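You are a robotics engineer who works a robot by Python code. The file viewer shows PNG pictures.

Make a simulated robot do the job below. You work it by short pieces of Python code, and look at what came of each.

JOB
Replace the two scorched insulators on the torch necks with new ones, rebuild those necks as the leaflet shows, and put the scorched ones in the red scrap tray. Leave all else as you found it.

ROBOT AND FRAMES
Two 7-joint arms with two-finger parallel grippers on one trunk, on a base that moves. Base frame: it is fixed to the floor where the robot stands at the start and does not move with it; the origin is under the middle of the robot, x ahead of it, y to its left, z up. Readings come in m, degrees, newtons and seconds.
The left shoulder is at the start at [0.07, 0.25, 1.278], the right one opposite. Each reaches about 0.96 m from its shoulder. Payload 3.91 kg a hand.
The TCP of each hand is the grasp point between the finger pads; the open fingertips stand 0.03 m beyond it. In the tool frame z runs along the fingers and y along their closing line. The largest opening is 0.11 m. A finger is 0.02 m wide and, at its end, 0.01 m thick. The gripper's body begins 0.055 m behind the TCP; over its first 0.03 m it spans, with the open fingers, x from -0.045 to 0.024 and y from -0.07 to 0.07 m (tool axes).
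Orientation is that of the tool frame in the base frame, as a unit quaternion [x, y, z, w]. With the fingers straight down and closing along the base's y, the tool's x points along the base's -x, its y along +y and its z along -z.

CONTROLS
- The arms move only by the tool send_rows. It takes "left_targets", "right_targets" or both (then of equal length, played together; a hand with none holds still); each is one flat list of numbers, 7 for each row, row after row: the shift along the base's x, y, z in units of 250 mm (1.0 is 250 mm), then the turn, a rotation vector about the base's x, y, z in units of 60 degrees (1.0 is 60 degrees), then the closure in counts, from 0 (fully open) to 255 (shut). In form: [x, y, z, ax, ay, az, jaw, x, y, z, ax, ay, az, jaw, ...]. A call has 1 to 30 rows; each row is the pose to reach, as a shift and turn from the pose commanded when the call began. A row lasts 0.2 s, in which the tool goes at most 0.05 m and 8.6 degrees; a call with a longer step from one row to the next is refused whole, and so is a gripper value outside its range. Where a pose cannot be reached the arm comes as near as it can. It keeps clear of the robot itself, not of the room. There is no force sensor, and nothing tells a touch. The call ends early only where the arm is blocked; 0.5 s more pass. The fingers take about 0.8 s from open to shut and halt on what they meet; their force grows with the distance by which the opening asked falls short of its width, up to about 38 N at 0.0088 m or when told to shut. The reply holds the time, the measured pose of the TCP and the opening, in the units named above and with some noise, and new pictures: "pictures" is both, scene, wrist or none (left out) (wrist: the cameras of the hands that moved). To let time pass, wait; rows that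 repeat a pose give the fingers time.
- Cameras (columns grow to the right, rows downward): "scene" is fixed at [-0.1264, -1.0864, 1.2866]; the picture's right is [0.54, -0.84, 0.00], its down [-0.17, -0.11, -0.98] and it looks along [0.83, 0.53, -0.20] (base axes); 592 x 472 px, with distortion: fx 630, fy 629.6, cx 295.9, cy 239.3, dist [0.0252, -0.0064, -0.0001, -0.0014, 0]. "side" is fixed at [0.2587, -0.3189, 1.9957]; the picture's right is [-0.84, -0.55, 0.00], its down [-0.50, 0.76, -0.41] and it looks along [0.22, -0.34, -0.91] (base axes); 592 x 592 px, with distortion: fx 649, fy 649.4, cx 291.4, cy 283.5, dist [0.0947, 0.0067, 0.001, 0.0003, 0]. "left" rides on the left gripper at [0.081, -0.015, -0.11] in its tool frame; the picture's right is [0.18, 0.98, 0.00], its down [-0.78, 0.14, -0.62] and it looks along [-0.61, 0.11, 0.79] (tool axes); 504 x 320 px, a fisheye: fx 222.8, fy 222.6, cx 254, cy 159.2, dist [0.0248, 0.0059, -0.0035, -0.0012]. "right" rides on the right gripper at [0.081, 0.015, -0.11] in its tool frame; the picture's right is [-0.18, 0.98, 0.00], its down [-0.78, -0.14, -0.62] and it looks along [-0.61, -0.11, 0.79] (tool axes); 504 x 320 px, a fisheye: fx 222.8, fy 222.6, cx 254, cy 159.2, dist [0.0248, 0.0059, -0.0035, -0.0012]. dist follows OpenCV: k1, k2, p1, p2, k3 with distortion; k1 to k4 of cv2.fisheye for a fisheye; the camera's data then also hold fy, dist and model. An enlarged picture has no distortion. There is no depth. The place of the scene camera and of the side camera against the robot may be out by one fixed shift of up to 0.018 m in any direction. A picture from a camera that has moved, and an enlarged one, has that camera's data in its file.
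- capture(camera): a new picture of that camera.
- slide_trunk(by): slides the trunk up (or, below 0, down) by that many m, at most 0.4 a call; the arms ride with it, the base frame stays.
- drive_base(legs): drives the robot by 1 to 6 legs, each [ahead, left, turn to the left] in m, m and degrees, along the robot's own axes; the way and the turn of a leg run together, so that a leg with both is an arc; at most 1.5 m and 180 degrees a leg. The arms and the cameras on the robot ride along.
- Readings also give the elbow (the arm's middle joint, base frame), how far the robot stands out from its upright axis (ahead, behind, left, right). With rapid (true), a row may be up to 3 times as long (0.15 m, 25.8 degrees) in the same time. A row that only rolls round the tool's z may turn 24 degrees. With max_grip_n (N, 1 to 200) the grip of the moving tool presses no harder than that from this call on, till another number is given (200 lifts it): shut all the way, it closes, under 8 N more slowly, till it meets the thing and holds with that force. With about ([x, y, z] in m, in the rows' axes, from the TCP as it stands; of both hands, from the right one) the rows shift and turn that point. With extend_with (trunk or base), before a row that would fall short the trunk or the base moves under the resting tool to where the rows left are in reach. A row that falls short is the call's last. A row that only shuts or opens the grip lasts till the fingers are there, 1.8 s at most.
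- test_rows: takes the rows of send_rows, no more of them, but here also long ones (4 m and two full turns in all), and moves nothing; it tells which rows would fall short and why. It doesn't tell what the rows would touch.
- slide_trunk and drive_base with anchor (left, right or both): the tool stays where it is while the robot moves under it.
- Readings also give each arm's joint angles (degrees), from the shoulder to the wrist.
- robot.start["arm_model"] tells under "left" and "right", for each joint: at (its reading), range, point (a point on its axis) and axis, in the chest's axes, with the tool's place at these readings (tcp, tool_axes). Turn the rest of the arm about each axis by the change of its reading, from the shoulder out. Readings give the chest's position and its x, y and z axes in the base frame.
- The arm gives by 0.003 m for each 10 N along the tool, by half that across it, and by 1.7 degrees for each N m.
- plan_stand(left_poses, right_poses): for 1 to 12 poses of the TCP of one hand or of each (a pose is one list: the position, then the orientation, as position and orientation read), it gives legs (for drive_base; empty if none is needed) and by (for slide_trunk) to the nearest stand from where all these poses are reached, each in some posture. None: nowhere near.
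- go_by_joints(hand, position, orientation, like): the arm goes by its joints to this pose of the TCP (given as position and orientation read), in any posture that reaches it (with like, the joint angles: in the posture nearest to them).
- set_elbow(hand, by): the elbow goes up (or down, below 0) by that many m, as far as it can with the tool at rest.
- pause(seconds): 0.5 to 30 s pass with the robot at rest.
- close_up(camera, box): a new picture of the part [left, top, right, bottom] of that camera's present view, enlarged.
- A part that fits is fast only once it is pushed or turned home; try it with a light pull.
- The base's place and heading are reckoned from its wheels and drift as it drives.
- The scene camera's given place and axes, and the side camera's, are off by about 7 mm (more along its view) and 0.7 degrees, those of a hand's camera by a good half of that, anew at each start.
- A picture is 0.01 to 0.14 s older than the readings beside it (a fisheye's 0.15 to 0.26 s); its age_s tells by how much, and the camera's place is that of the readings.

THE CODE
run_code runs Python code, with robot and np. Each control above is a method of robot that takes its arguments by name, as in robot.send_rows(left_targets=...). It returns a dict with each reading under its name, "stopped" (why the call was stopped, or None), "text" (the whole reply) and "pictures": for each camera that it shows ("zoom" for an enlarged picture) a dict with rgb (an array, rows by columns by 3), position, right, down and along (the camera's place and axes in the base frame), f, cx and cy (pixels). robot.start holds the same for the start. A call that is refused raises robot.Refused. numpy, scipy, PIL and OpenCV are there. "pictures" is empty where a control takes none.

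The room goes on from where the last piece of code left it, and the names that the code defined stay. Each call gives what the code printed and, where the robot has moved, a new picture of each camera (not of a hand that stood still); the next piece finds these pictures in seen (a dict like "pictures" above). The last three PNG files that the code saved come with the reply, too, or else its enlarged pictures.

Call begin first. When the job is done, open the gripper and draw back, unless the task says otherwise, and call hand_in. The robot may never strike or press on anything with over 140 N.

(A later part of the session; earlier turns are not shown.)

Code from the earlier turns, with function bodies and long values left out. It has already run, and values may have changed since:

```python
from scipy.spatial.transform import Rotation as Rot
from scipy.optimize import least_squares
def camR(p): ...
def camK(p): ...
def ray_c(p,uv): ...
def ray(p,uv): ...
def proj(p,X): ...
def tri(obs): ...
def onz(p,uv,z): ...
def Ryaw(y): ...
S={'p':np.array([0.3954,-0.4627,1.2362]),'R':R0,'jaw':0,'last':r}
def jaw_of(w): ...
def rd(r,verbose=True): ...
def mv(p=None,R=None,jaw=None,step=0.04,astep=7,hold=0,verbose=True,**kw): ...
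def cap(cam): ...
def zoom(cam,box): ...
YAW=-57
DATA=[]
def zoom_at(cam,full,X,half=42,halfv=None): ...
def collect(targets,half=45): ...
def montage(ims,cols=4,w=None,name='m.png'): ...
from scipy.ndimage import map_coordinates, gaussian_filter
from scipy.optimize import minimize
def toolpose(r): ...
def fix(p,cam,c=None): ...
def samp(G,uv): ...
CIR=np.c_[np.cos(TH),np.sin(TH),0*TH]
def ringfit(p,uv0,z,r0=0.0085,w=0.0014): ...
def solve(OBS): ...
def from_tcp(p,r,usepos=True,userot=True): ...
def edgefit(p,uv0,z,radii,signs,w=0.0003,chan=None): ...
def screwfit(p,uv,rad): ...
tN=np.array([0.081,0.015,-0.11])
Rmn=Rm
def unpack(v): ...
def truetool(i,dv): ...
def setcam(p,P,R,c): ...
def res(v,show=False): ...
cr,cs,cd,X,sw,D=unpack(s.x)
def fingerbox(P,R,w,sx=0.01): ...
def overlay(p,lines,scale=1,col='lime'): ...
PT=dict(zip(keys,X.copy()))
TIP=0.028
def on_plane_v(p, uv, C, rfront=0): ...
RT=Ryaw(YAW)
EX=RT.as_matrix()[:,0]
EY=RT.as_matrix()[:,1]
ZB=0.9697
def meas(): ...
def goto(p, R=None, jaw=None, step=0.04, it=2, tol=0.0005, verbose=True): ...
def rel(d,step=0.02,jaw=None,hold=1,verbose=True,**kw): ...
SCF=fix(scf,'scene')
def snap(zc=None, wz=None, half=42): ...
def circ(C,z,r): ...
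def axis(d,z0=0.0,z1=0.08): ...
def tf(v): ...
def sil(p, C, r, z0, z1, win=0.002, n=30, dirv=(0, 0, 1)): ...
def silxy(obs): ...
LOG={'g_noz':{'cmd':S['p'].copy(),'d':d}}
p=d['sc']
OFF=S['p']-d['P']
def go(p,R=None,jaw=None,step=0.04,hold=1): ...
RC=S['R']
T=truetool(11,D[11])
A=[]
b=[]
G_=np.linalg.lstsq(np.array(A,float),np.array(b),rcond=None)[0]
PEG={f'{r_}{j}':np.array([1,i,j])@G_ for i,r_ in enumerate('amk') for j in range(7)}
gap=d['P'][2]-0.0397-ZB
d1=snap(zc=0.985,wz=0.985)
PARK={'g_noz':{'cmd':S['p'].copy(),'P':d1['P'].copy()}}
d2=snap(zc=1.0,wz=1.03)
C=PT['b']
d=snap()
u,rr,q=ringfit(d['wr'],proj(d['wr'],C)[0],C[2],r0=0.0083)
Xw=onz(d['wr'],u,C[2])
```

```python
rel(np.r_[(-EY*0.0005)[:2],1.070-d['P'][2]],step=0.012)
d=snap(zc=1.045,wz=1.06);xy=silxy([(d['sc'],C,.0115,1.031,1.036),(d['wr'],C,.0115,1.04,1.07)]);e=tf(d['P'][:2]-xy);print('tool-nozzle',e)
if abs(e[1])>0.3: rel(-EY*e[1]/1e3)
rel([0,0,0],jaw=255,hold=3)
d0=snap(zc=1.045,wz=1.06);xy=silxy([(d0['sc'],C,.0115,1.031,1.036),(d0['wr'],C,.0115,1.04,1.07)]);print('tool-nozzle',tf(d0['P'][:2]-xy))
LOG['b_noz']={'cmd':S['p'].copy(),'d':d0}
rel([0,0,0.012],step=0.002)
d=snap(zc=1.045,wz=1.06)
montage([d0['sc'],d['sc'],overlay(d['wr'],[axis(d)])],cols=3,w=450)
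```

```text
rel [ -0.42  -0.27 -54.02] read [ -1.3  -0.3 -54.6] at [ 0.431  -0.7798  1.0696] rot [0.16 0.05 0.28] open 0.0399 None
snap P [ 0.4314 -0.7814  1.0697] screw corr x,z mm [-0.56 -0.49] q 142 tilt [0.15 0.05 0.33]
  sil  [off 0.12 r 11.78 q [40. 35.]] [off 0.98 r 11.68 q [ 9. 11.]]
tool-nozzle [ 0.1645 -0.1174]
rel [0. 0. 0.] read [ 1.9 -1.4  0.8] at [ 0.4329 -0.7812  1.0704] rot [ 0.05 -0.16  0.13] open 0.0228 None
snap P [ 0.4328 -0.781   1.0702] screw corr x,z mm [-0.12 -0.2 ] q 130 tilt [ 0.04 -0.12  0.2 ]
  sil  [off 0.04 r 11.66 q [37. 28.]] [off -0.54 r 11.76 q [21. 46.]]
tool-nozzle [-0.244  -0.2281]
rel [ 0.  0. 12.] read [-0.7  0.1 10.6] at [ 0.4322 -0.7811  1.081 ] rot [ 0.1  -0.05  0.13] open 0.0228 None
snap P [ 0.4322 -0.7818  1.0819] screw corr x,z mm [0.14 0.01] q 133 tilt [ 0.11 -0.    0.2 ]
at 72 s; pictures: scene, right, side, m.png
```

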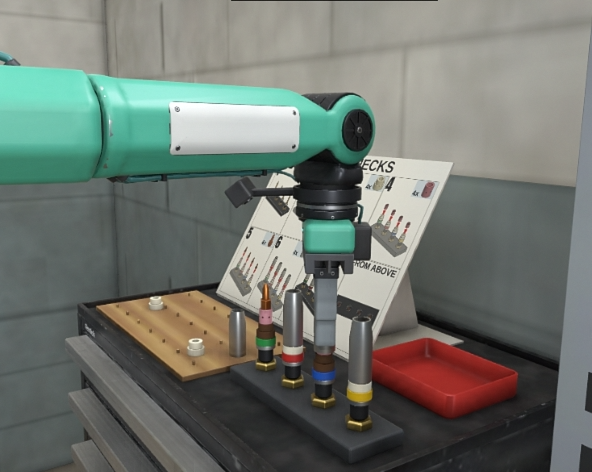

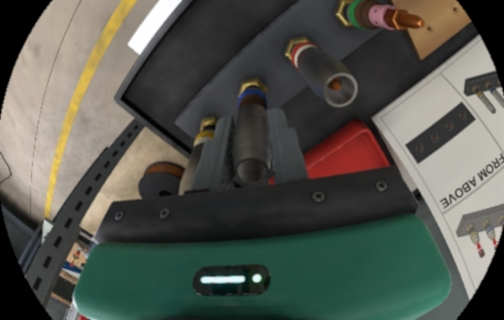

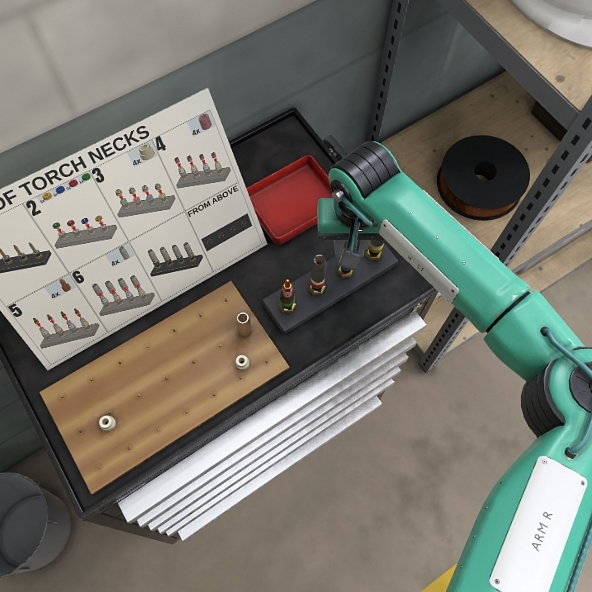

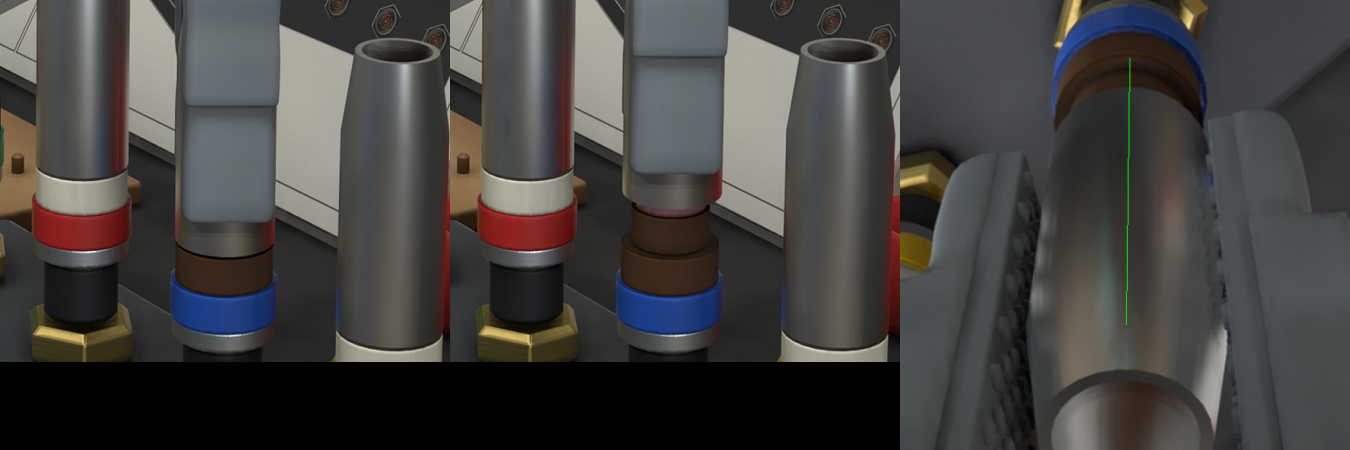

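```python
rel([0,0,0.068],step=0.008)
d=snap(zc=1.075,wz=1.08);db=d
print(np.array(on_plane_v(d['sc'],proj(d['sc'],[*C[:2],1.1])[0],C))*1e3)
hb=0.0398
go([*PEG['m1'],1.15]);go([*(PEG['m1']-EX[:2]*0.001),ZB+hb+0.012],step=0.03)
rel([0,0,-0.009],step=0.003)
d=snap(zc=0.985,wz=0.985);gap=d['P'][2]-hb-ZB;print('gap',gap)
montage([overlay(db['sc'],[circ(db['P'],db['P'][2]-hb,.0115)]),overlay(d['sc'],[circ(d['P'],ZB,.0115)])],cols=2)
```

```text
rel [ 0.  0. 68.] read [ 1.3 -0.7 70. ] at [ 0.4335 -0.7818  1.151 ] rot [ 0.1  -0.05  0.13] open 0.0228 None
snap P [ 0.4331 -0.7819  1.1514] screw corr x,z mm [-0.13 -0.25] q 183 tilt [ 0.04 -0.05  0.22]
[  -0. 1100.]
go [ 0.5373 -0.5534  1.15  ] read err [ 0.4  0.1 -0.7] rot [ 0.1  -0.05  0.13] open 0.0228 j [106.3, 77.3, -101.7, 94.0, -86.2, 93.8, -106.8] None
go [ 0.5378 -0.5542  1.0215] read err [-0.3  1.5 -2.7] rot [ 0.05 -0.16  0.13] open 0.0228 j [93.2, 76.7, -105.0, 93.3, -90.0, 77.9, -106.7] None
rel [ 0.  0. -9.] read [ 0.3  1.5 -6.9] at [ 0.5378 -0.5512  1.0119] rot [ 0.1  -0.05  0.13] open 0.0228 None
snap P [ 0.5381 -0.553   1.0122] screw corr x,z mm [-0.41 -0.08] q 93 tilt [ 0.1  -0.07  0.19]
gap 0.0026689675246140965
at 79 s; pictures: scene, right, side, m.png
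```

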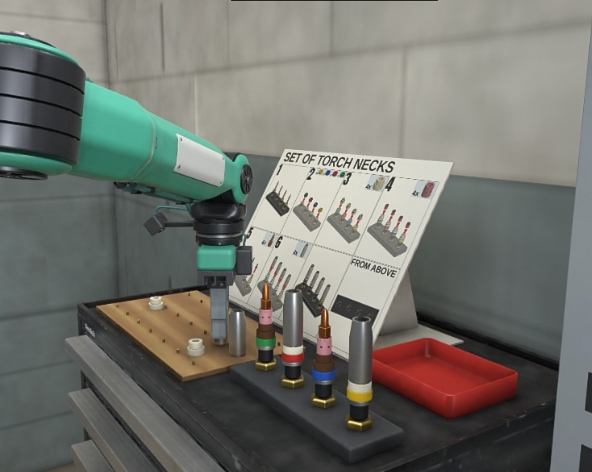

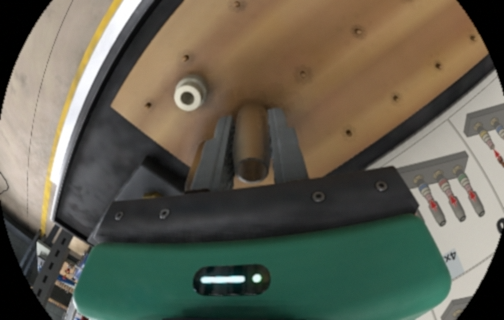

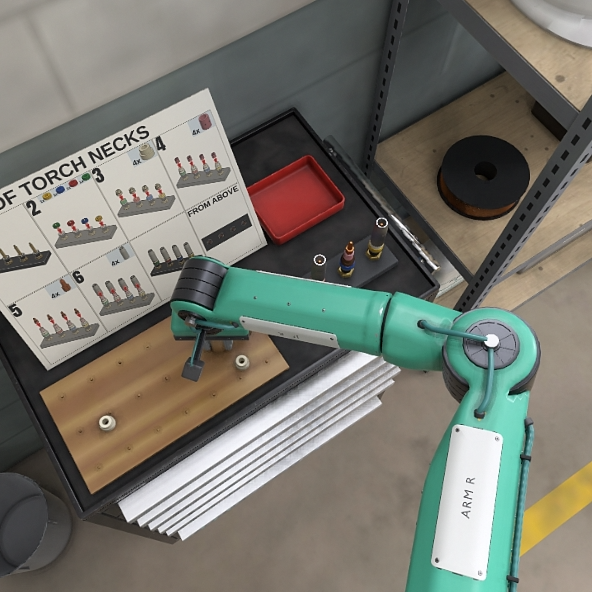

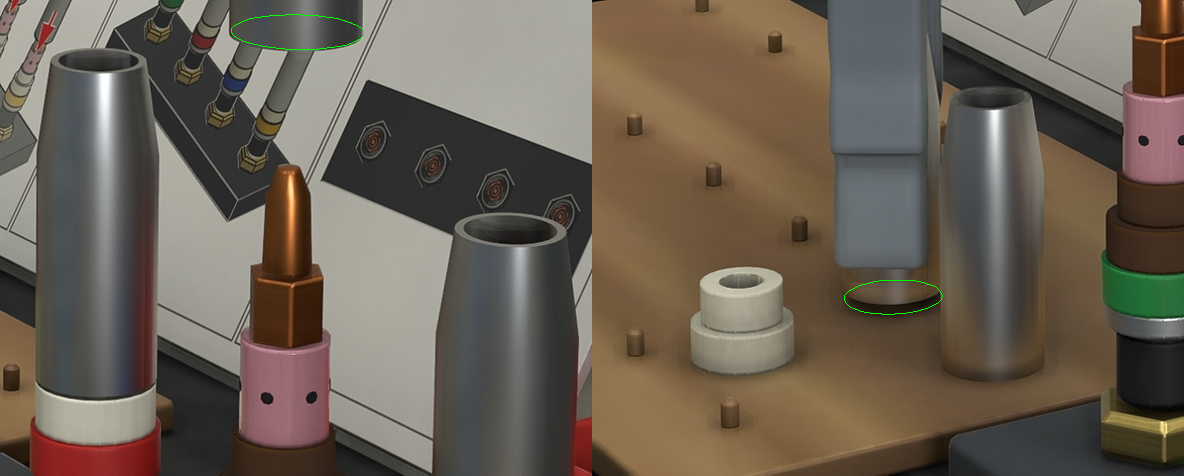

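```python
rel([0,0,-gap-0.0005],step=0.001,hold=2)
d1=snap(zc=0.985,wz=0.985);print('gap',d1['P'][2]-hb-ZB)
PARK['b_noz']={'cmd':S['p'].copy(),'P':d1['P'].copy()}
rel([0,0,0],jaw=jaw_of(0.036),hold=2)
rel([0,0,0.06],step=0.012)
go([*PEG['m1'],1.14])
def setyaw(y):
    global YAW,RT,EX,EY,RC
    RC=Ryaw(y)*RT.inv()*RC;YAW=y;RT=Ryaw(y);EX=RT.as_matrix()[:,0];EY=RT.as_matrix()[:,1]
def go(p,jaw=None,step=0.04,hold=1):
    r=mv(np.array(p,float)+OFF,RC,jaw,step=step,hold=hold,verbose=False);P,Q=meas()
    print('go',np.round(p,4),'read err',((P-p)*1e3).round(1),'rot',(Q*RT.inv()).as_rotvec(degrees=True).round(2),'open',r['right_opening'],'j',r['right_joint angles'],r['stopped'])
    if r['stopped']: raise RuntimeError('stopped')
    return r
def snap(zc=None,wz=None,half=42):
    r=S['last'];P,Q=meas();w=r['right_opening'];full=cap('right');R=camR(full)@Rmn.T
    R=Rot.from_matrix([R,Q.as_matrix()]).mean().as_matrix();P=(P+full['position']-R@tN+2*(S['p']-OFF))/4
    d={'r':r,'P':P,'R':R,'w':w,'cmd':S['p'].copy()}
    u=proj(SCF,P+R@[0,-w/2,-0.015])[0];d['sf']=fix(zoom('scene',[u[0]-49,u[1]-46,u[0]+49,u[1]+33]),'scene')
    u=proj(SCF,[P[0],P[1],P[2]-TIP if zc is None else zc])[0];d['sc']=fix(zoom('scene',[u[0]-49,u[1]-39,u[0]+49,u[1]+40]),'scene')
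    u=proj(setcam(full,P,R,cr),[P[0],P[1],P[2]-TIP if wz is None else wz])[0];cy=max(u[1],half)
    d['wraw']=zoom('right',[u[0]-half,cy-half,u[0]+half,cy+half]);d['full']=full
    Xs=lambda P,j:P+R@np.array([sw[0]+(sw[1] if j==0 else -sw[1]),sw[2]+0.055-w/2,sw[3]])
    G=gaussian_filter(d['sf']['rgb'].astype(float).mean(2),0.7);u0=np.array([proj(d['sf'],Xs(P,j))[0] for j in (0,1)]);sep=abs(u0[1,0]-u0[0,0])
    ra=np.array([0.1215*sep,abs(proj(d['sf'],Xs(P,0)+[0,0,.00152])[0,1]-u0[0,1])])
    def f(v): return -sum(np.mean(samp(G,u+v+CIR[:,:2]*ra))-.5*np.mean(samp(G,u+v+CIR[:,:2]*ra*.35))-.5*np.mean(samp(G,u+v+CIR[:,:2]*ra*1.7)) for u in u0)
    g=[(f(np.array([a,b])),a,b) for a in range(-14,15,2) for b in range(-30,31,2)];_,a,b=min(g)
    o=minimize(f,[a,b],method='Nelder-Mead',options={'initial_simplex':np.array([[a,b],[a+1,b],[a,b+1.]])})
    nv=np.r_[P[:2]-SCF['position'][:2],0];nv/=np.linalg.norm(nv);t=np.array([-nv[1],nv[0],0])
    s_=least_squares(lambda v:np.mean([proj(d['sf'],Xs(P+t*v[0]+[0,0,v[1]],j))[0] for j in (0,1)],0)-(u0.mean(0)+o.x),[0,0],x_scale=1e-3)
    d['P']=P+t*s_.x[0]+[0,0,s_.x[1]];d['q']=-o.fun;d['wr']=setcam(d['wraw'],d['P'],R,cr)
    print('snap P',d['P'],'P-cmd',((d['P']-S['p']+OFF)*1e3).round(2),'q',round(d['q']),'tilt',(Rot.from_matrix(R)*RT.inv()).as_rotvec(degrees=True).round(2))
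    return d
setyaw(-83.2);C=PT['g']
go([*(C[:2]-EX[:2]*.0007),1.14],jaw=jaw_of(0.026));go([*(C[:2]-EX[:2]*.0007),1.105],step=0.015)
d=snap(zc=1.06,wz=1.06)
xy=silxy([(d['sc'],C,.008,1.042,1.053),(d['wr'],C,.008,1.041,1.053)]);print('tool-diffuser',tf(d['P'][:2]-xy))
def hexl(C,z,a0,rc=0.0069): 
    t=np.radians(a0+60*np.arange(7));return np.c_[C[0]+rc*np.cos(t),C[1]+rc*np.sin(t),z+0*t]
montage([overlay(d['sc'],[axis(d),hexl(xy,1.0687,36.8)]),overlay(d['wr'],[axis(d),hexl(xy,1.0687,36.8)])],cols=2)
```

```text
rel [ 0.    0.   -3.17] read [-0.3 -1.5 -1.7] at [ 0.5375 -0.5527  1.0102] rot [ 0.1  -0.05  0.13] open 0.0228 None
snap P [ 0.5377 -0.5539  1.0099] screw corr x,z mm [-0.21 -0.57] q 94 tilt [ 0.05 -0.11  0.19]
gap 0.0003744253457371727
rel [0. 0. 0.] read [ 1.4  0.  -1.2] at [ 0.5389 -0.5527  1.009 ] rot [0.16 0.05 0.13] open 0.0361 None
rel [ 0.  0. 60.] read [-1.1  0.6 60.5] at [ 0.5378 -0.5521  1.0695] rot [ 0.2  -0.11  0.13] open 0.0361 None
go [ 0.5373 -0.5534  1.14  ] read err [ 1.   0.9 -0.9] rot [0.16 0.05 0.13] open 0.0361 j [100.6, 77.7, -96.7, 94.2, -87.5, 93.2, -106.7] None
go [ 0.4806 -0.6719  1.14  ] read err [-0.2  0.6 -0.1] rot [ 0.26 -0.23  0.17] open 0.0258 j [99.4, 87.4, -93.9, 87.4, -89.6, 95.2, -96.9] None
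go [ 0.4806 -0.6719  1.105 ] read err [-1.1  0.1 -1.4] rot [ 0.26 -0.23  0.26] open 0.0258 j [95.9, 87.8, -95.4, 87.8, -89.6, 90.1, -97.1] None
snap P [ 0.4795 -0.6714  1.1045] P-cmd [-1.12  0.51 -0.53] q 51 tilt [ 0.26 -0.15  0.26]
  sil  [off -0.34 r 7.86 q [45. 22.]] [off 1.00 r 7.16 q [62. 42.]]
tool-diffuser [ 0.1205 -0.0011]
at 86 s; pictures: scene, right, side, m.png
```

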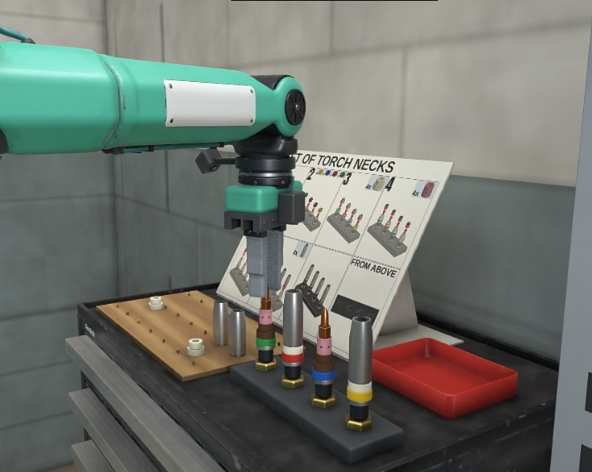

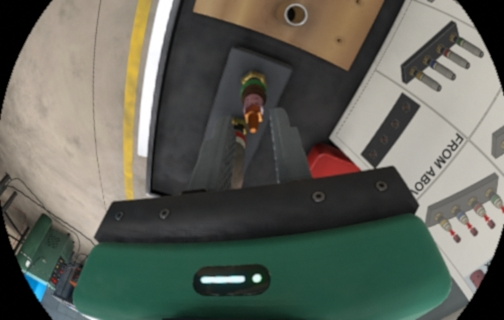

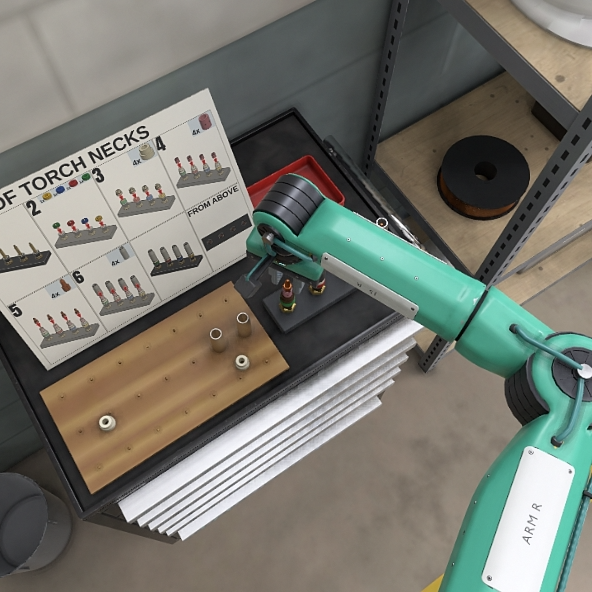

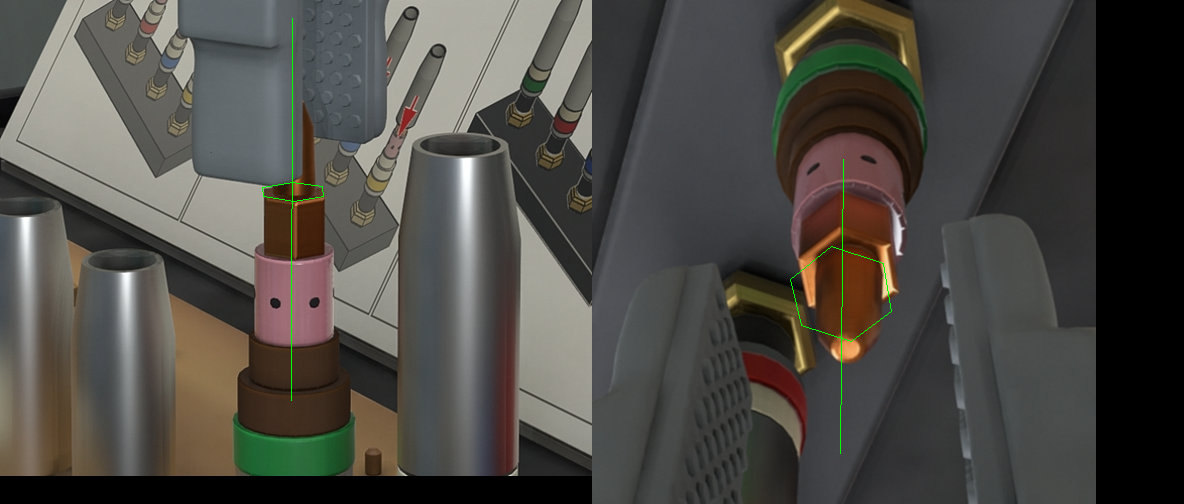

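```python
def screws(d): 
    t=np.linspace(0,2*np.pi,25)
    return [d['P']+np.c_[sw[0]+sg*sw[1]+.0014*np.cos(t),sw[2]+0.055-d['w']/2+0*t,sw[3]+.0015*np.sin(t)]@d['R'].T for sg in (1,-1)]
montage([overlay(d['sf'],screws(d)+fingerbox(d['P'],d['R'],d['w']),2)])
```

```text
at 86 s; pictures: m.png
```

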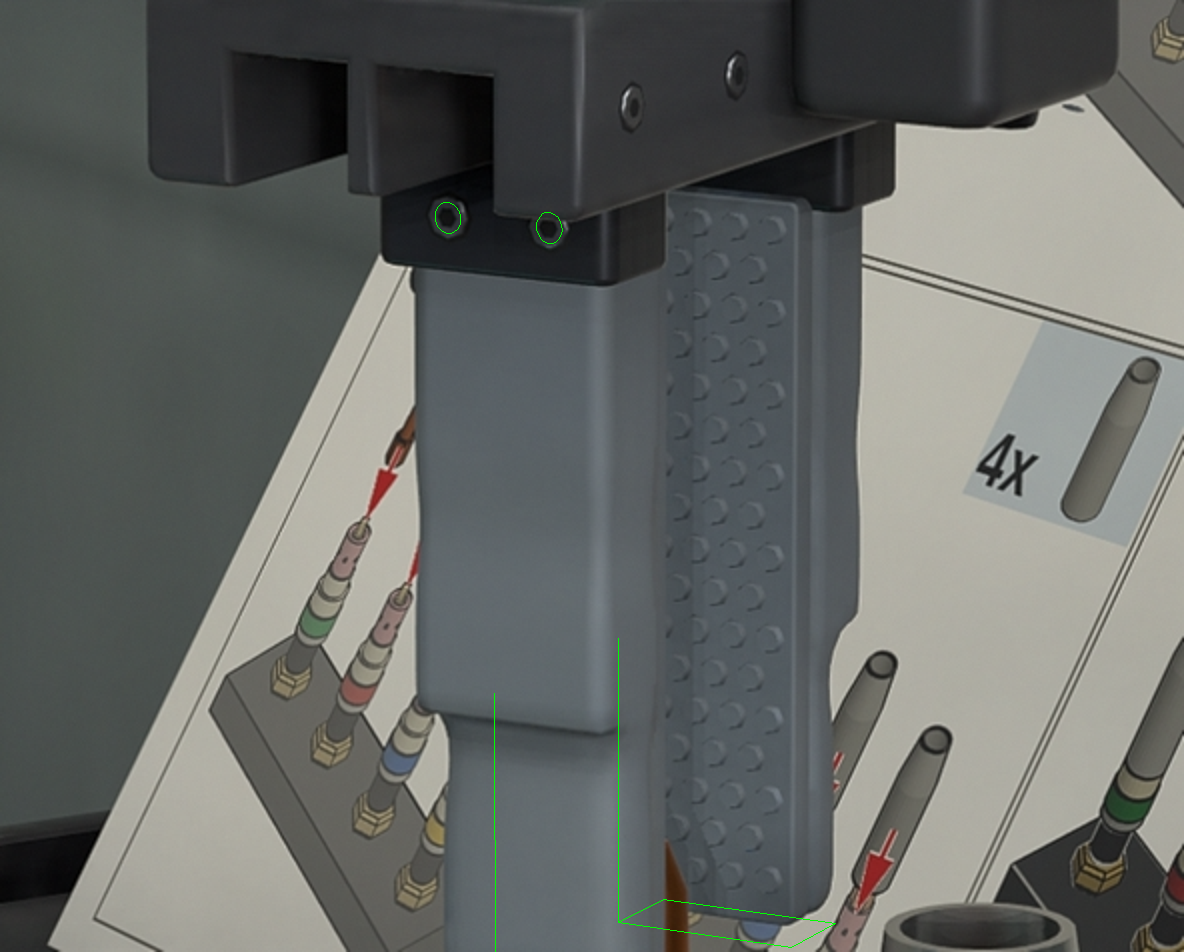

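```python
for r_,z0,z1 in [(.01255,1.013,1.0205),(.0115,1.022,1.029),(.008,1.040,1.046),(.0043,1.070,1.076)]:
    print(r_,sil(d['wr'],C,r_,z0,z1,0.0015),sil(d['sc'],C,r_,z0,z1,0.0015))
print('tool-C',tf(d['P']-C))
def neck(C): return [circ(C,1.0212,.01255),circ(C,1.0302,.0115),circ(C,1.0388,.0092),circ(C,1.0561,.008),hexl(C,1.0687,36.8),circ(C,1.087,.002)]
montage([overlay(d['wr'],[axis(d)]+neck(C),2)])
```

```text
0.01255 (np.float64(-0.25999999999999673), np.float64(11.669999999999998), array([-0.9983,  0.0587,  0.    ]), array([37., 27.])) (np.float64(-0.19999999999999662), np.float64(12.33), array([ 0.5751, -0.8181,  0.    ]), array([31., 34.]))
0.0115 (np.float64(-0.01999999999999615), np.float64(11.5), array([-0.9983,  0.0587,  0.    ]), array([22., 33.])) (np.float64(-0.19999999999999662), np.float64(11.48), array([ 0.5751, -0.8181,  0.    ]), array([72., 39.]))
0.008 (np.float64(0.10000000000000417), np.float64(8.0), array([-0.9983,  0.0587,  0.    ]), array([32., 43.])) (np.float64(-0.4599999999999973), np.float64(7.88), array([ 0.5751, -0.8181,  0.    ]), array([66., 25.]))
0.0043 (np.float64(0.18000000000000438), np.float64(4.22), array([-0.9983,  0.0587,  0.    ]), array([27., 53.])) (np.float64(0.5200000000000052), np.float64(3.4399999999999977), array([ 0.5751, -0.8181,  0.    ]), array([ 3., 34.]))
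tool-C [-0.0576 -1.0489]
at 86 s; pictures: m.png
```

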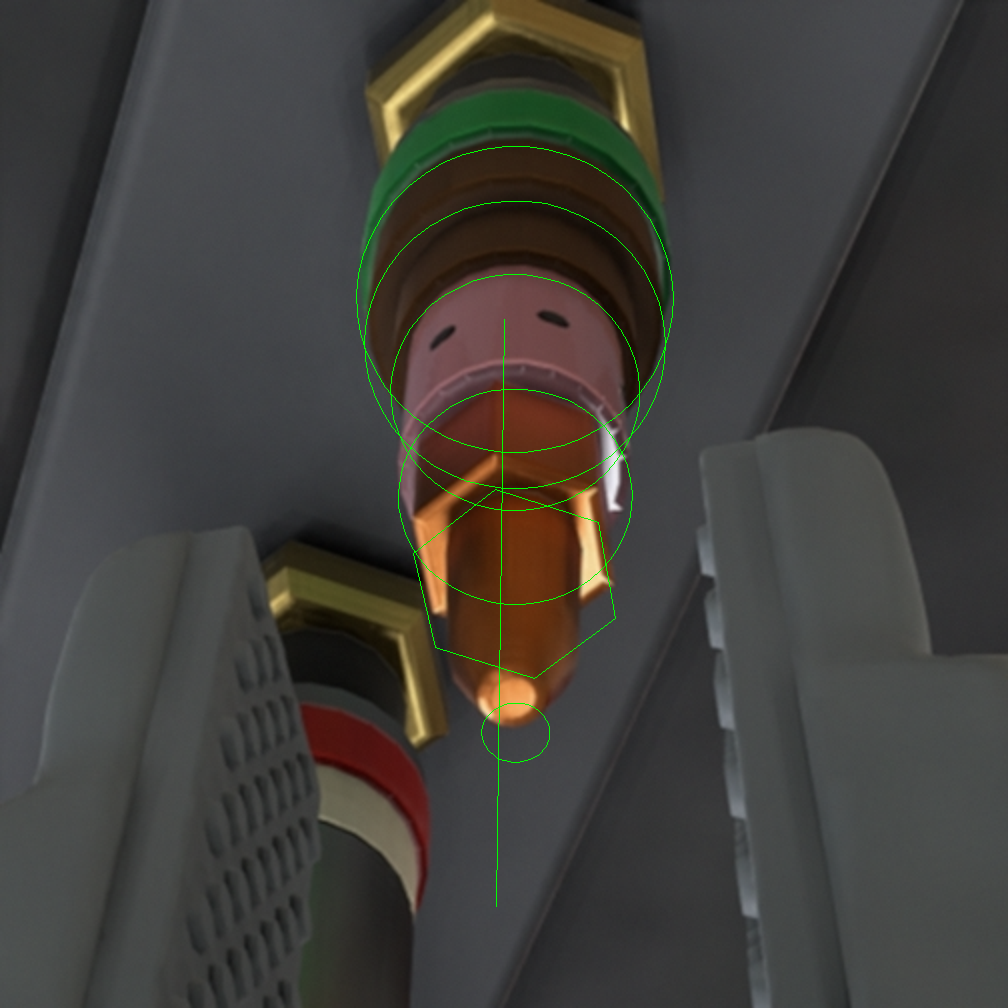

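```python
S['last']=robot.pause(seconds=0.5)
d_old=d;d=snap(zc=1.06,wz=1.06)
print(d_old['wraw']['age_s'],d['wraw']['age_s'],d_old['full']['position'],d['full']['position'],d['r']['right_position'])
montage([overlay(d_old['wr'],[axis(d_old)]+neck(C)),overlay(d['wr'],[axis(d)]+neck(C))])
```

```text
snap P [ 0.4795 -0.6713  1.1047] P-cmd [-1.14  0.6  -0.33] q 50 tilt [ 0.26 -0.15  0.26]
0.193 0.205 [ 0.4831 -0.5898  1.2148] [ 0.4831 -0.5897  1.215 ] [0.4795, -0.6717, 1.1038]
at 87 s; pictures: scene, side, m.png
```

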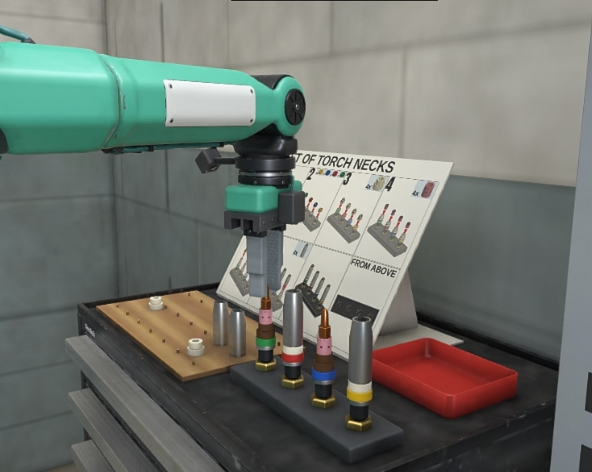

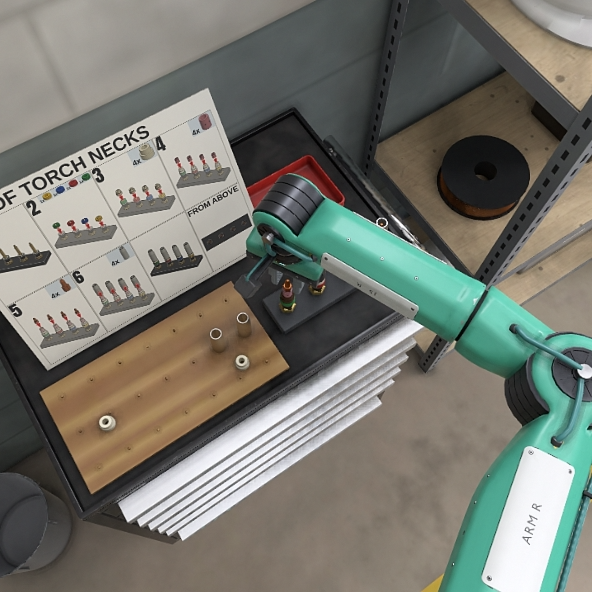

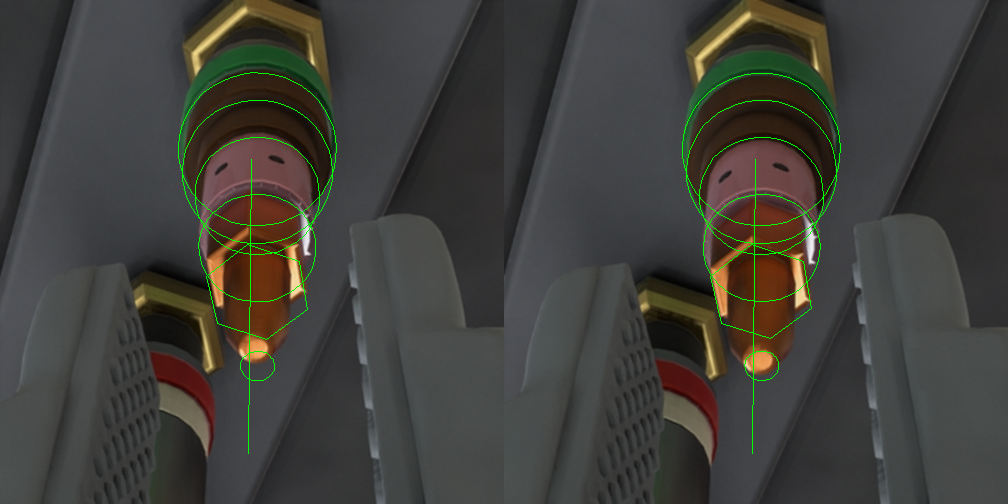

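```python
_snap=snap
def snap(*a,**k):
    S['last']=robot.pause(seconds=0.5);return _snap(*a,**k)
rel(np.r_[(EY*0.0009)[:2],1.0862-d['P'][2]],step=0.006)
d=snap(zc=1.06,wz=1.06)
m,rr,t,q=sil(d['wr'],C,.008,1.040,1.046,0.0015);print(m,rr,q,'tool-C',tf(d['P']-C),'tool-seen',tf(d['P']-C-t*m/1e3))
e=tf(d['P']-C-t*m/1e3)
if abs(e[1])>0.3: rel(-EY*e[1]/1e3)
rel([0,0,0],jaw=255,hold=3)
d0=snap(zc=1.06,wz=1.06);LOG['g_tip']={'cmd':S['p'].copy(),'d':d0}
ims=[d0['sc'],overlay(d0['wr'],[axis(d0)])]
for k in range(3):
    rel([0,0,0.002],step=0.002)
    d=snap(zc=1.06,wz=1.06)
    if d['P'][2]>d0['P'][2]+0.0015:break
montage(ims+[d['sc']],cols=3,w=500)
```

```text
rel [  0.89   0.11 -18.47] read [  1.6   1.6 -18.4] at [ 0.4811 -0.6701  1.0854] rot [ 0.25 -0.07  0.26] open 0.0258 None
snap P [ 0.4807 -0.6708  1.0863] P-cmd [-0.82  1.   -0.19] q 41 tilt [ 0.26 -0.18  0.22]
0.44000000000000505 7.9799999999999995 [42. 51.] tool-C [0.3884 0.2006] tool-seen [0.3044 0.6325]
rel [-0.63 -0.07 -0.  ] read [-1.5  0.6  0.5] at [ 0.4797 -0.6696  1.086 ] rot [ 0.26 -0.23  0.26] open 0.0258 None
rel [0. 0. 0.] read [ 1.  -0.2 -0.2] at [ 0.4807 -0.6698  1.0858] rot [ 0.1  -0.24  0.09] open 0.0126 None
snap P [ 0.4804 -0.6704  1.0865] P-cmd [-0.51  1.44 -0.05] q 27 tilt [ 0.09 -0.12  0.1 ]
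rel [0. 0. 2.] read [0.1 0.  0. ] at [ 0.4808 -0.6698  1.0858] rot [0.16 0.01 0.09] open 0.0126 None
snap P [ 0.4804 -0.6705  1.0864] P-cmd [-0.48  1.4  -2.11] q 26 tilt [0.15 0.05 0.11]
rel [0. 0. 2.] read [ 0.  -0.1  0. ] at [ 0.4808 -0.6699  1.0858] rot [0.15 0.17 0.17] open 0.0126 None
snap P [ 0.4801 -0.6707  1.0865] P-cmd [-0.76  1.17 -4.01] q 26 tilt [0.12 0.15 0.18]
rel [0. 0. 2.] read [0. 0. 0.] at [ 0.4808 -0.6699  1.0858] rot [0.31 0.18 0.17] open 0.0126 None
snap P [ 0.4802 -0.6707  1.0866] P-cmd [-0.73  1.14 -5.98] q 27 tilt [0.24 0.17 0.17]
at 94 s; pictures: scene, right, side, m.png
```

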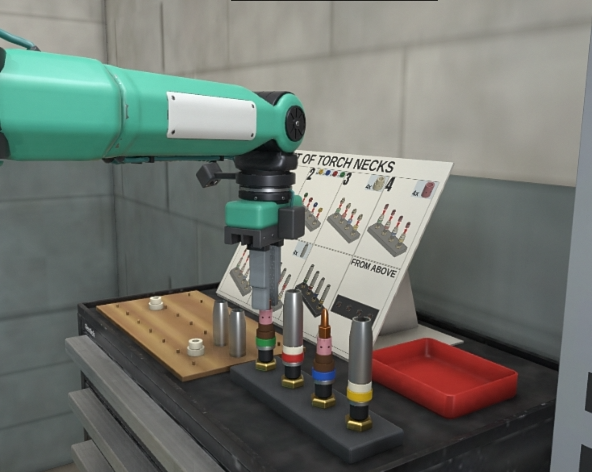

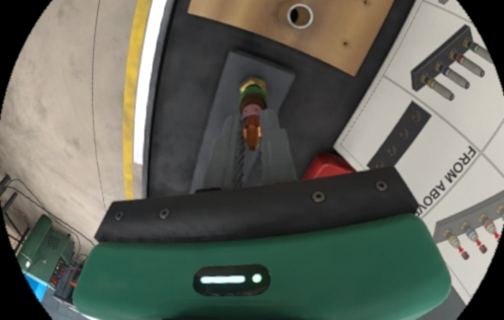

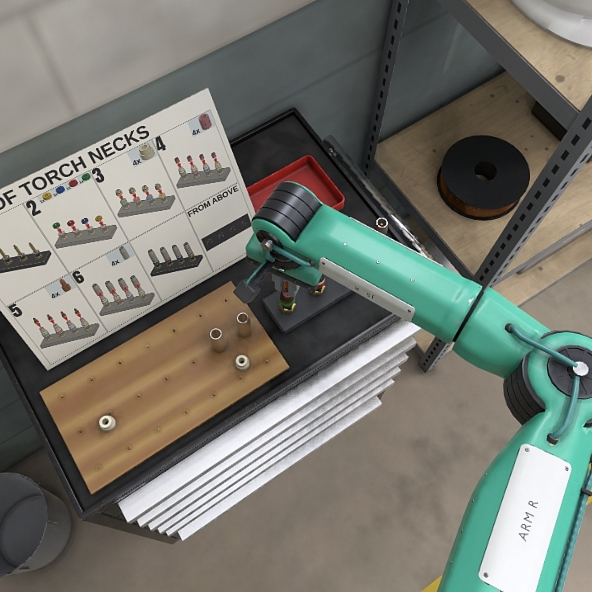

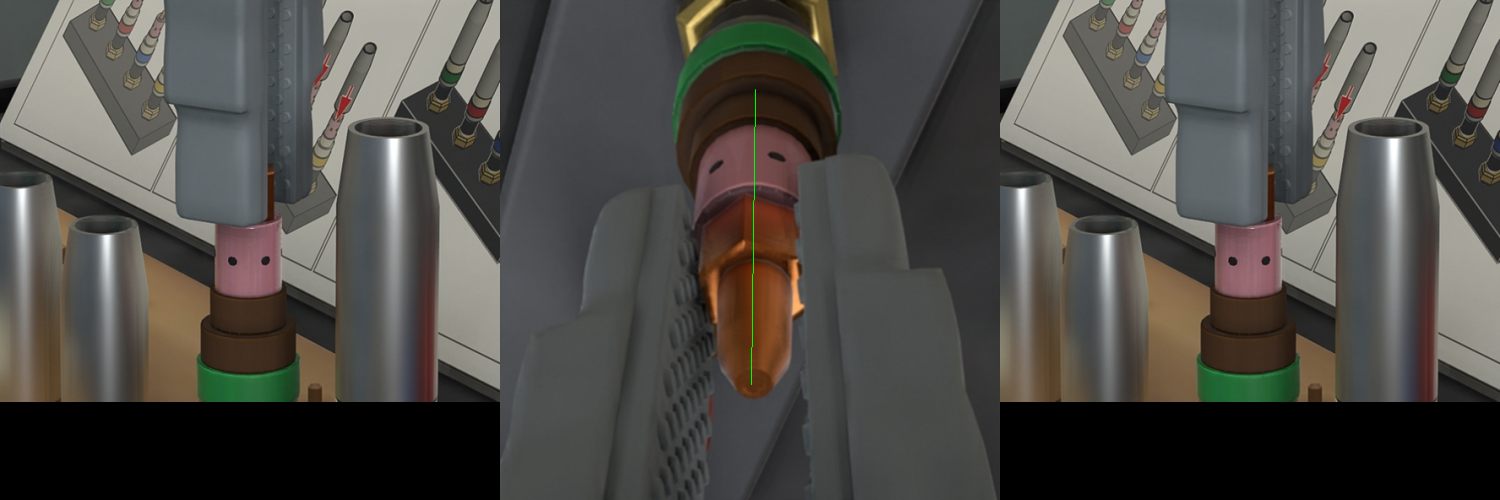

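```python
ims=[]
for k in range(3):
    rel([0,0,0.0015],step=0.002)
    d=snap(zc=1.06,wz=1.06);ims.append(d['sc'])
    if d['P'][2]>d0['P'][2]+0.001:break
montage([ims[-1],d['wr']],cols=3)
```

```text
rel [0.  0.  1.5] read [ 0.1 -0.1  0.2] at [ 0.4809 -0.67    1.0861] rot [0.31 0.18 0.01] open 0.0126 None
snap P [ 0.4801 -0.6709  1.087 ] P-cmd [-0.77  0.99 -7.02] q 24 tilt [0.26 0.2  0.07]
rel [0.  0.  1.5] read [-0.1 -0.8  1.7] at [ 0.4808 -0.6708  1.088 ] rot [0.31 0.18 0.01] open 0.0126 None
snap P [ 0.4805 -0.671   1.0888] P-cmd [-0.44  0.87 -6.73] q 25 tilt [0.25 0.1  0.05]
at 96 s; pictures: scene, side, m.png
```

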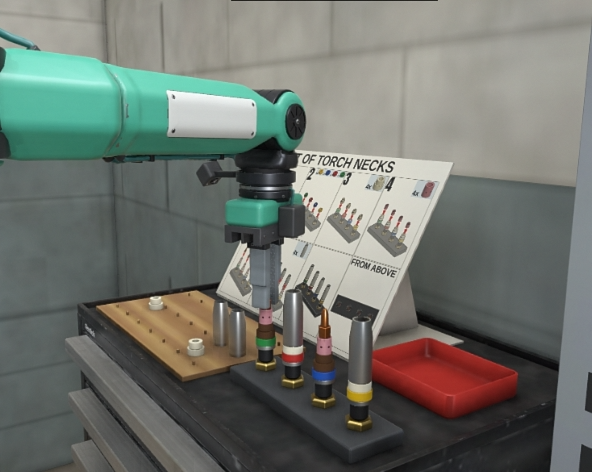

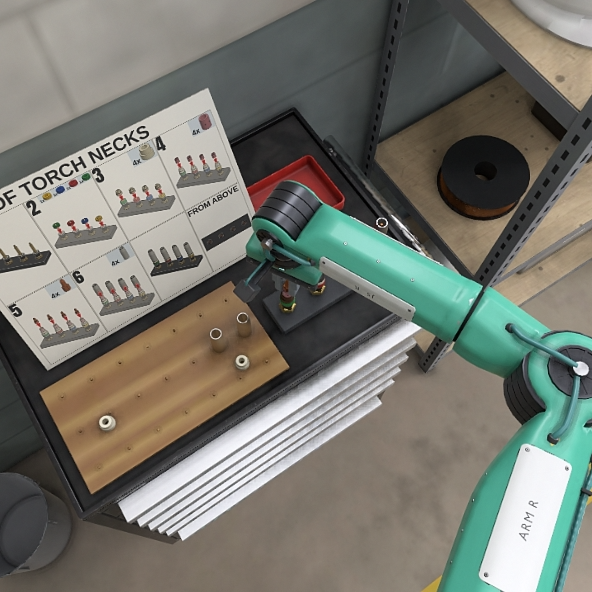

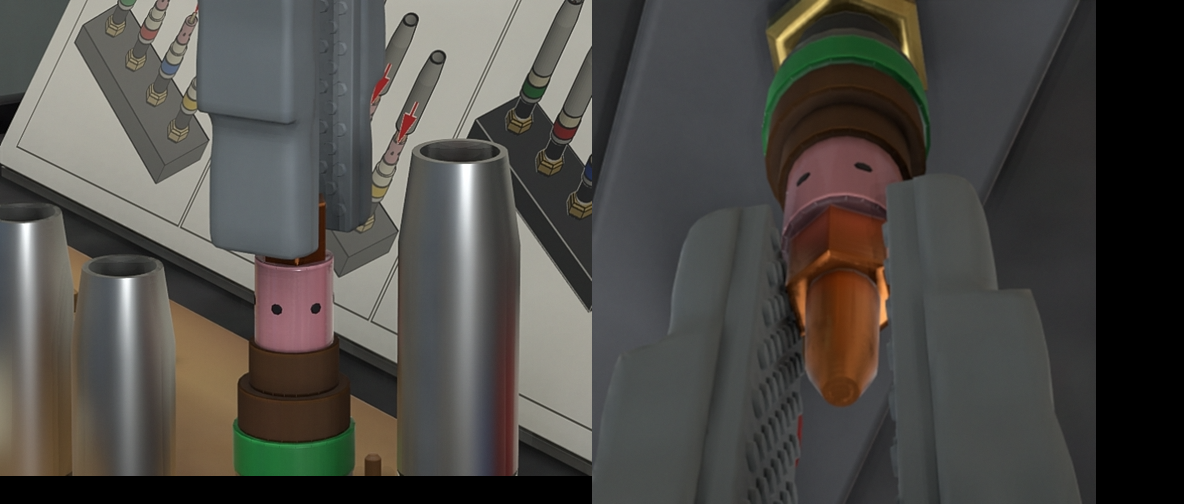

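```python
rel([0,0,-0.0067],step=0.002)
rel([0,0,0],jaw=jaw_of(0.022),hold=2)
rel(LOG['g_tip']['cmd']-S['p'],step=0.002)
d=snap(zc=1.06,wz=1.06)
m,rr,t,q=sil(d['wr'],C,.008,1.040,1.046,0.0015);e=tf(d['P']-C-t*m/1e3);print(m,rr,q,'tool-seen',e)
rel(-EY*e[1]/1e3+EX*(-0.7-e[0])/1e3)
rel([0,0,0],jaw=255,hold=3,max_grip_n=200)
d0=snap(zc=1.06,wz=1.06);LOG['g_tip']={'cmd':S['p'].copy(),'d':d0}
rel([0,0,0.004],step=0.002)
for k in range(4):
    rel([0,0,0.002],step=0.002)
    d=snap(zc=1.06,wz=1.06)
    if d['P'][2]>d0['P'][2]+0.0012:break
montage([d0['sc'],d['sc'],d0['wr'],d['wr']],cols=2)
```

```text
rel [ 0.   0.  -6.7] read [-0.1  0.1  0.2] at [ 0.48   -0.6709  1.0883] rot [ 0.17 -0.15  0.17] open 0.0121 None
rel [0. 0. 0.] read [ 0.7 -0.4 -0.4] at [ 0.4807 -0.6713  1.0879] rot [ 0.25 -0.07  0.17] open 0.0224 None
rel [ 0.   0.  -2.3] read [-0.1  0.2 -1.3] at [ 0.4806 -0.6711  1.0866] rot [ 0.25 -0.07  0.17] open 0.0224 None
snap P [ 0.4801 -0.6713  1.0861] P-cmd [-0.83  0.57 -0.43] q 40 tilt [0.13 0.03 0.16]
0.5800000000000054 8.0 [34. 54.] tool-seen [-0.1465  0.0772]
rel [-0.01 -0.56 -0.  ] read [ 0.7 -0.9  0.4] at [ 0.4805 -0.6709  1.0847] rot [ 0.25 -0.07  0.17] open 0.0224 None
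rel [0. 0. 0.] read [ 0.6 -0.9  1.1] at [ 0.4811 -0.6718  1.0858] rot [0.   0.   0.17] open 0.0121 None
snap P [ 0.48   -0.6717  1.0858] P-cmd [-0.87  0.73 -0.77] q 29 tilt [ 0.01 -0.01  0.16]
rel [0. 0. 4.] read [ 0.  -0.1  0. ] at [ 0.4811 -0.6719  1.0858] rot [0.   0.   0.01] open 0.0121 None
rel [0. 0. 2.] read [0.1 0.  0. ] at [ 0.4812 -0.6719  1.0858] rot [-0.01  0.16  0.01] open 0.0121 None
snap P [ 0.4804 -0.6717  1.0857] P-cmd [-0.47  0.75 -6.88] q 24 tilt [0.06 0.23 0.09]
rel [0. 0. 2.] read [0. 0. 0.] at [ 0.4812 -0.6719  1.0858] rot [0.15 0.17 0.01] open 0.0121 None
snap P [ 0.4804 -0.6716  1.0857] P-cmd [-0.47  0.82 -8.87] q 26 tilt [0.16 0.27 0.09]
rel [0. 0. 2.] read [0. 0. 0.] at [ 0.4812 -0.6719  1.0858] rot [0.07 0.25 0.09] open 0.0121 None
snap P [ 0.4806 -0.6715  1.0857] P-cmd [ -0.32   0.89 -10.87] q 26 tilt [0.19 0.34 0.18]
rel [0. 0. 2.] read [0.  0.  0.2] at [ 0.4812 -0.672   1.086 ] rot [0.14 0.33 0.09] open 0.0121 None
snap P [ 0.4806 -0.6716  1.086 ] P-cmd [ -0.29   0.85 -12.49] q 28 tilt [0.19 0.35 0.16]
at 106 s; pictures: scene, side, m.png
```

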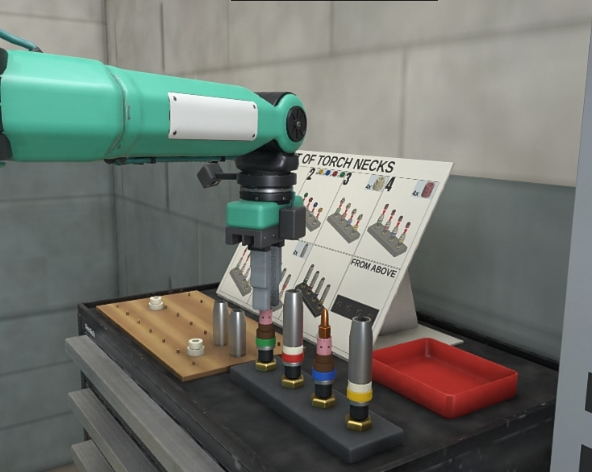

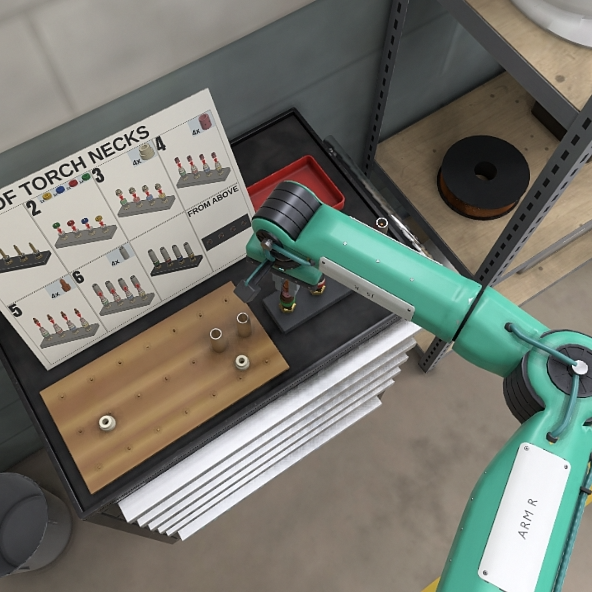

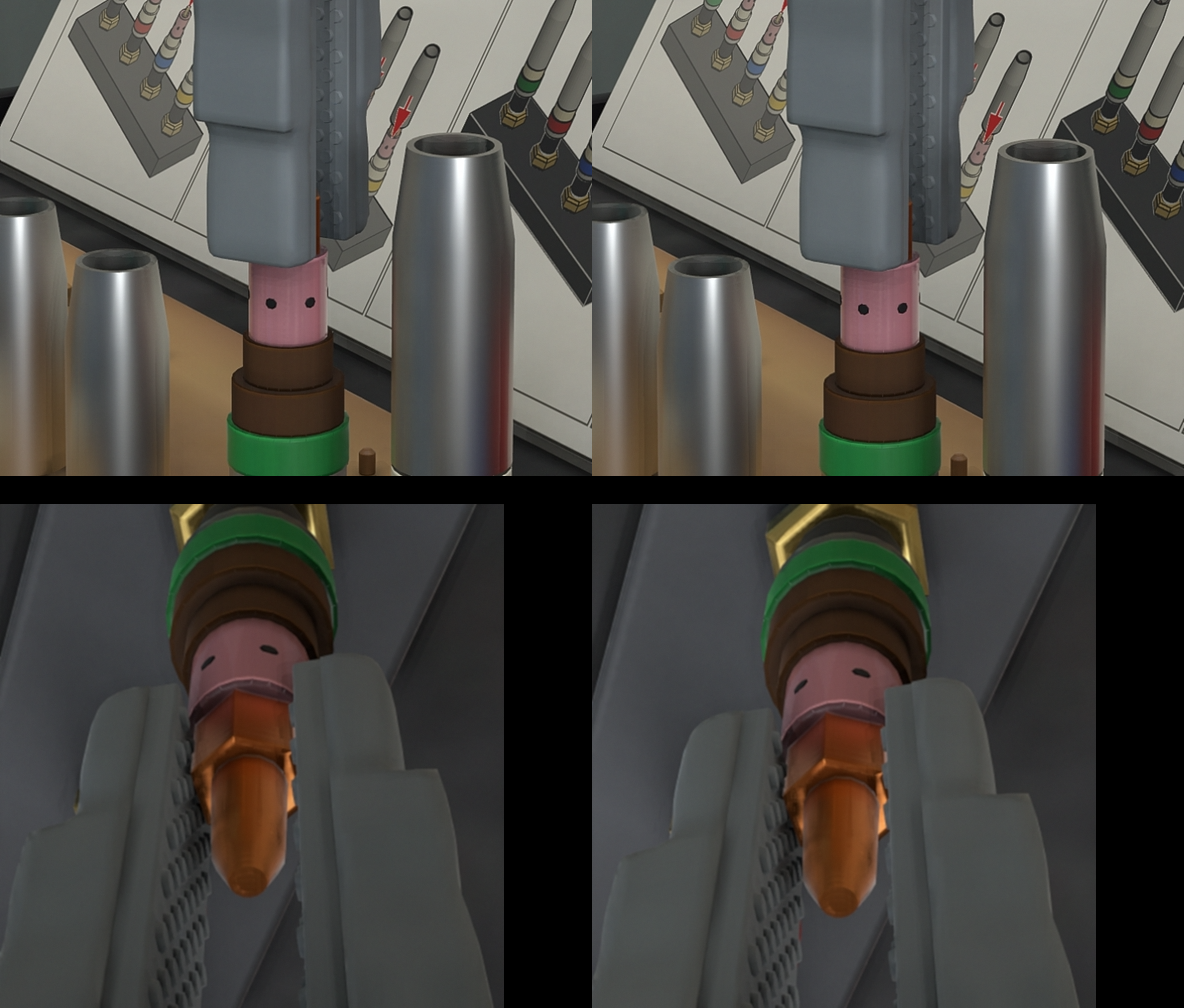

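```python
rel([0,0,-0.011],step=0.002)
d0=snap(zc=1.06,wz=1.06)
def twist(a,dz=0,astep=4,hold=1,about=None):
    setyaw(YAW+a);r=mv(S['p']+[0,0,dz],RC,astep=astep,hold=hold,verbose=False);P,Q=meas()
    print('twist to',round(YAW,1),'rot',(Q*RT.inv()).as_rotvec(degrees=True).round(2),'at',P,'open',r['right_opening'],'j7',r['right_joint angles'][6],r['stopped']);return r
twist(8,astep=2)
d1=snap(zc=1.06,wz=1.06)
ims=[d0,d1]
if d1['w']<0.0127:
    twist(12,astep=3);d2=snap(zc=1.06,wz=1.06);ims.append(d2)
montage([x['sc'] for x in ims]+[x['wr'] for x in ims],cols=len(ims),w=480)
```

```text
rel [  0.   0. -11.] read [-0.1  0.   0. ] at [ 0.4811 -0.672   1.0862] rot [0.31 0.18 0.17] open 0.012 None
snap P [ 0.4804 -0.6716  1.0861] P-cmd [-0.46  0.8  -1.44] q 25 tilt [0.09 0.15 0.15]
twist to -75.2 rot [0.23 0.11 0.15] at [ 0.4811 -0.672   1.0863] open 0.012 j7 -105.2 None
snap P [ 0.4805 -0.6721  1.0865] P-cmd [-0.38  0.28 -1.08] q 36 tilt [0.08 0.04 0.46]
twist to -63.2 rot [ 0.12  0.2  -0.14] at [ 0.4812 -0.672   1.0863] open 0.012 j7 -116.9 None
snap P [ 0.4809 -0.6721  1.0864] P-cmd [ 0.02  0.37 -1.09] q 69 tilt [0.11 0.08 0.07]
at 112 s; pictures: scene, right, side, m.png
```

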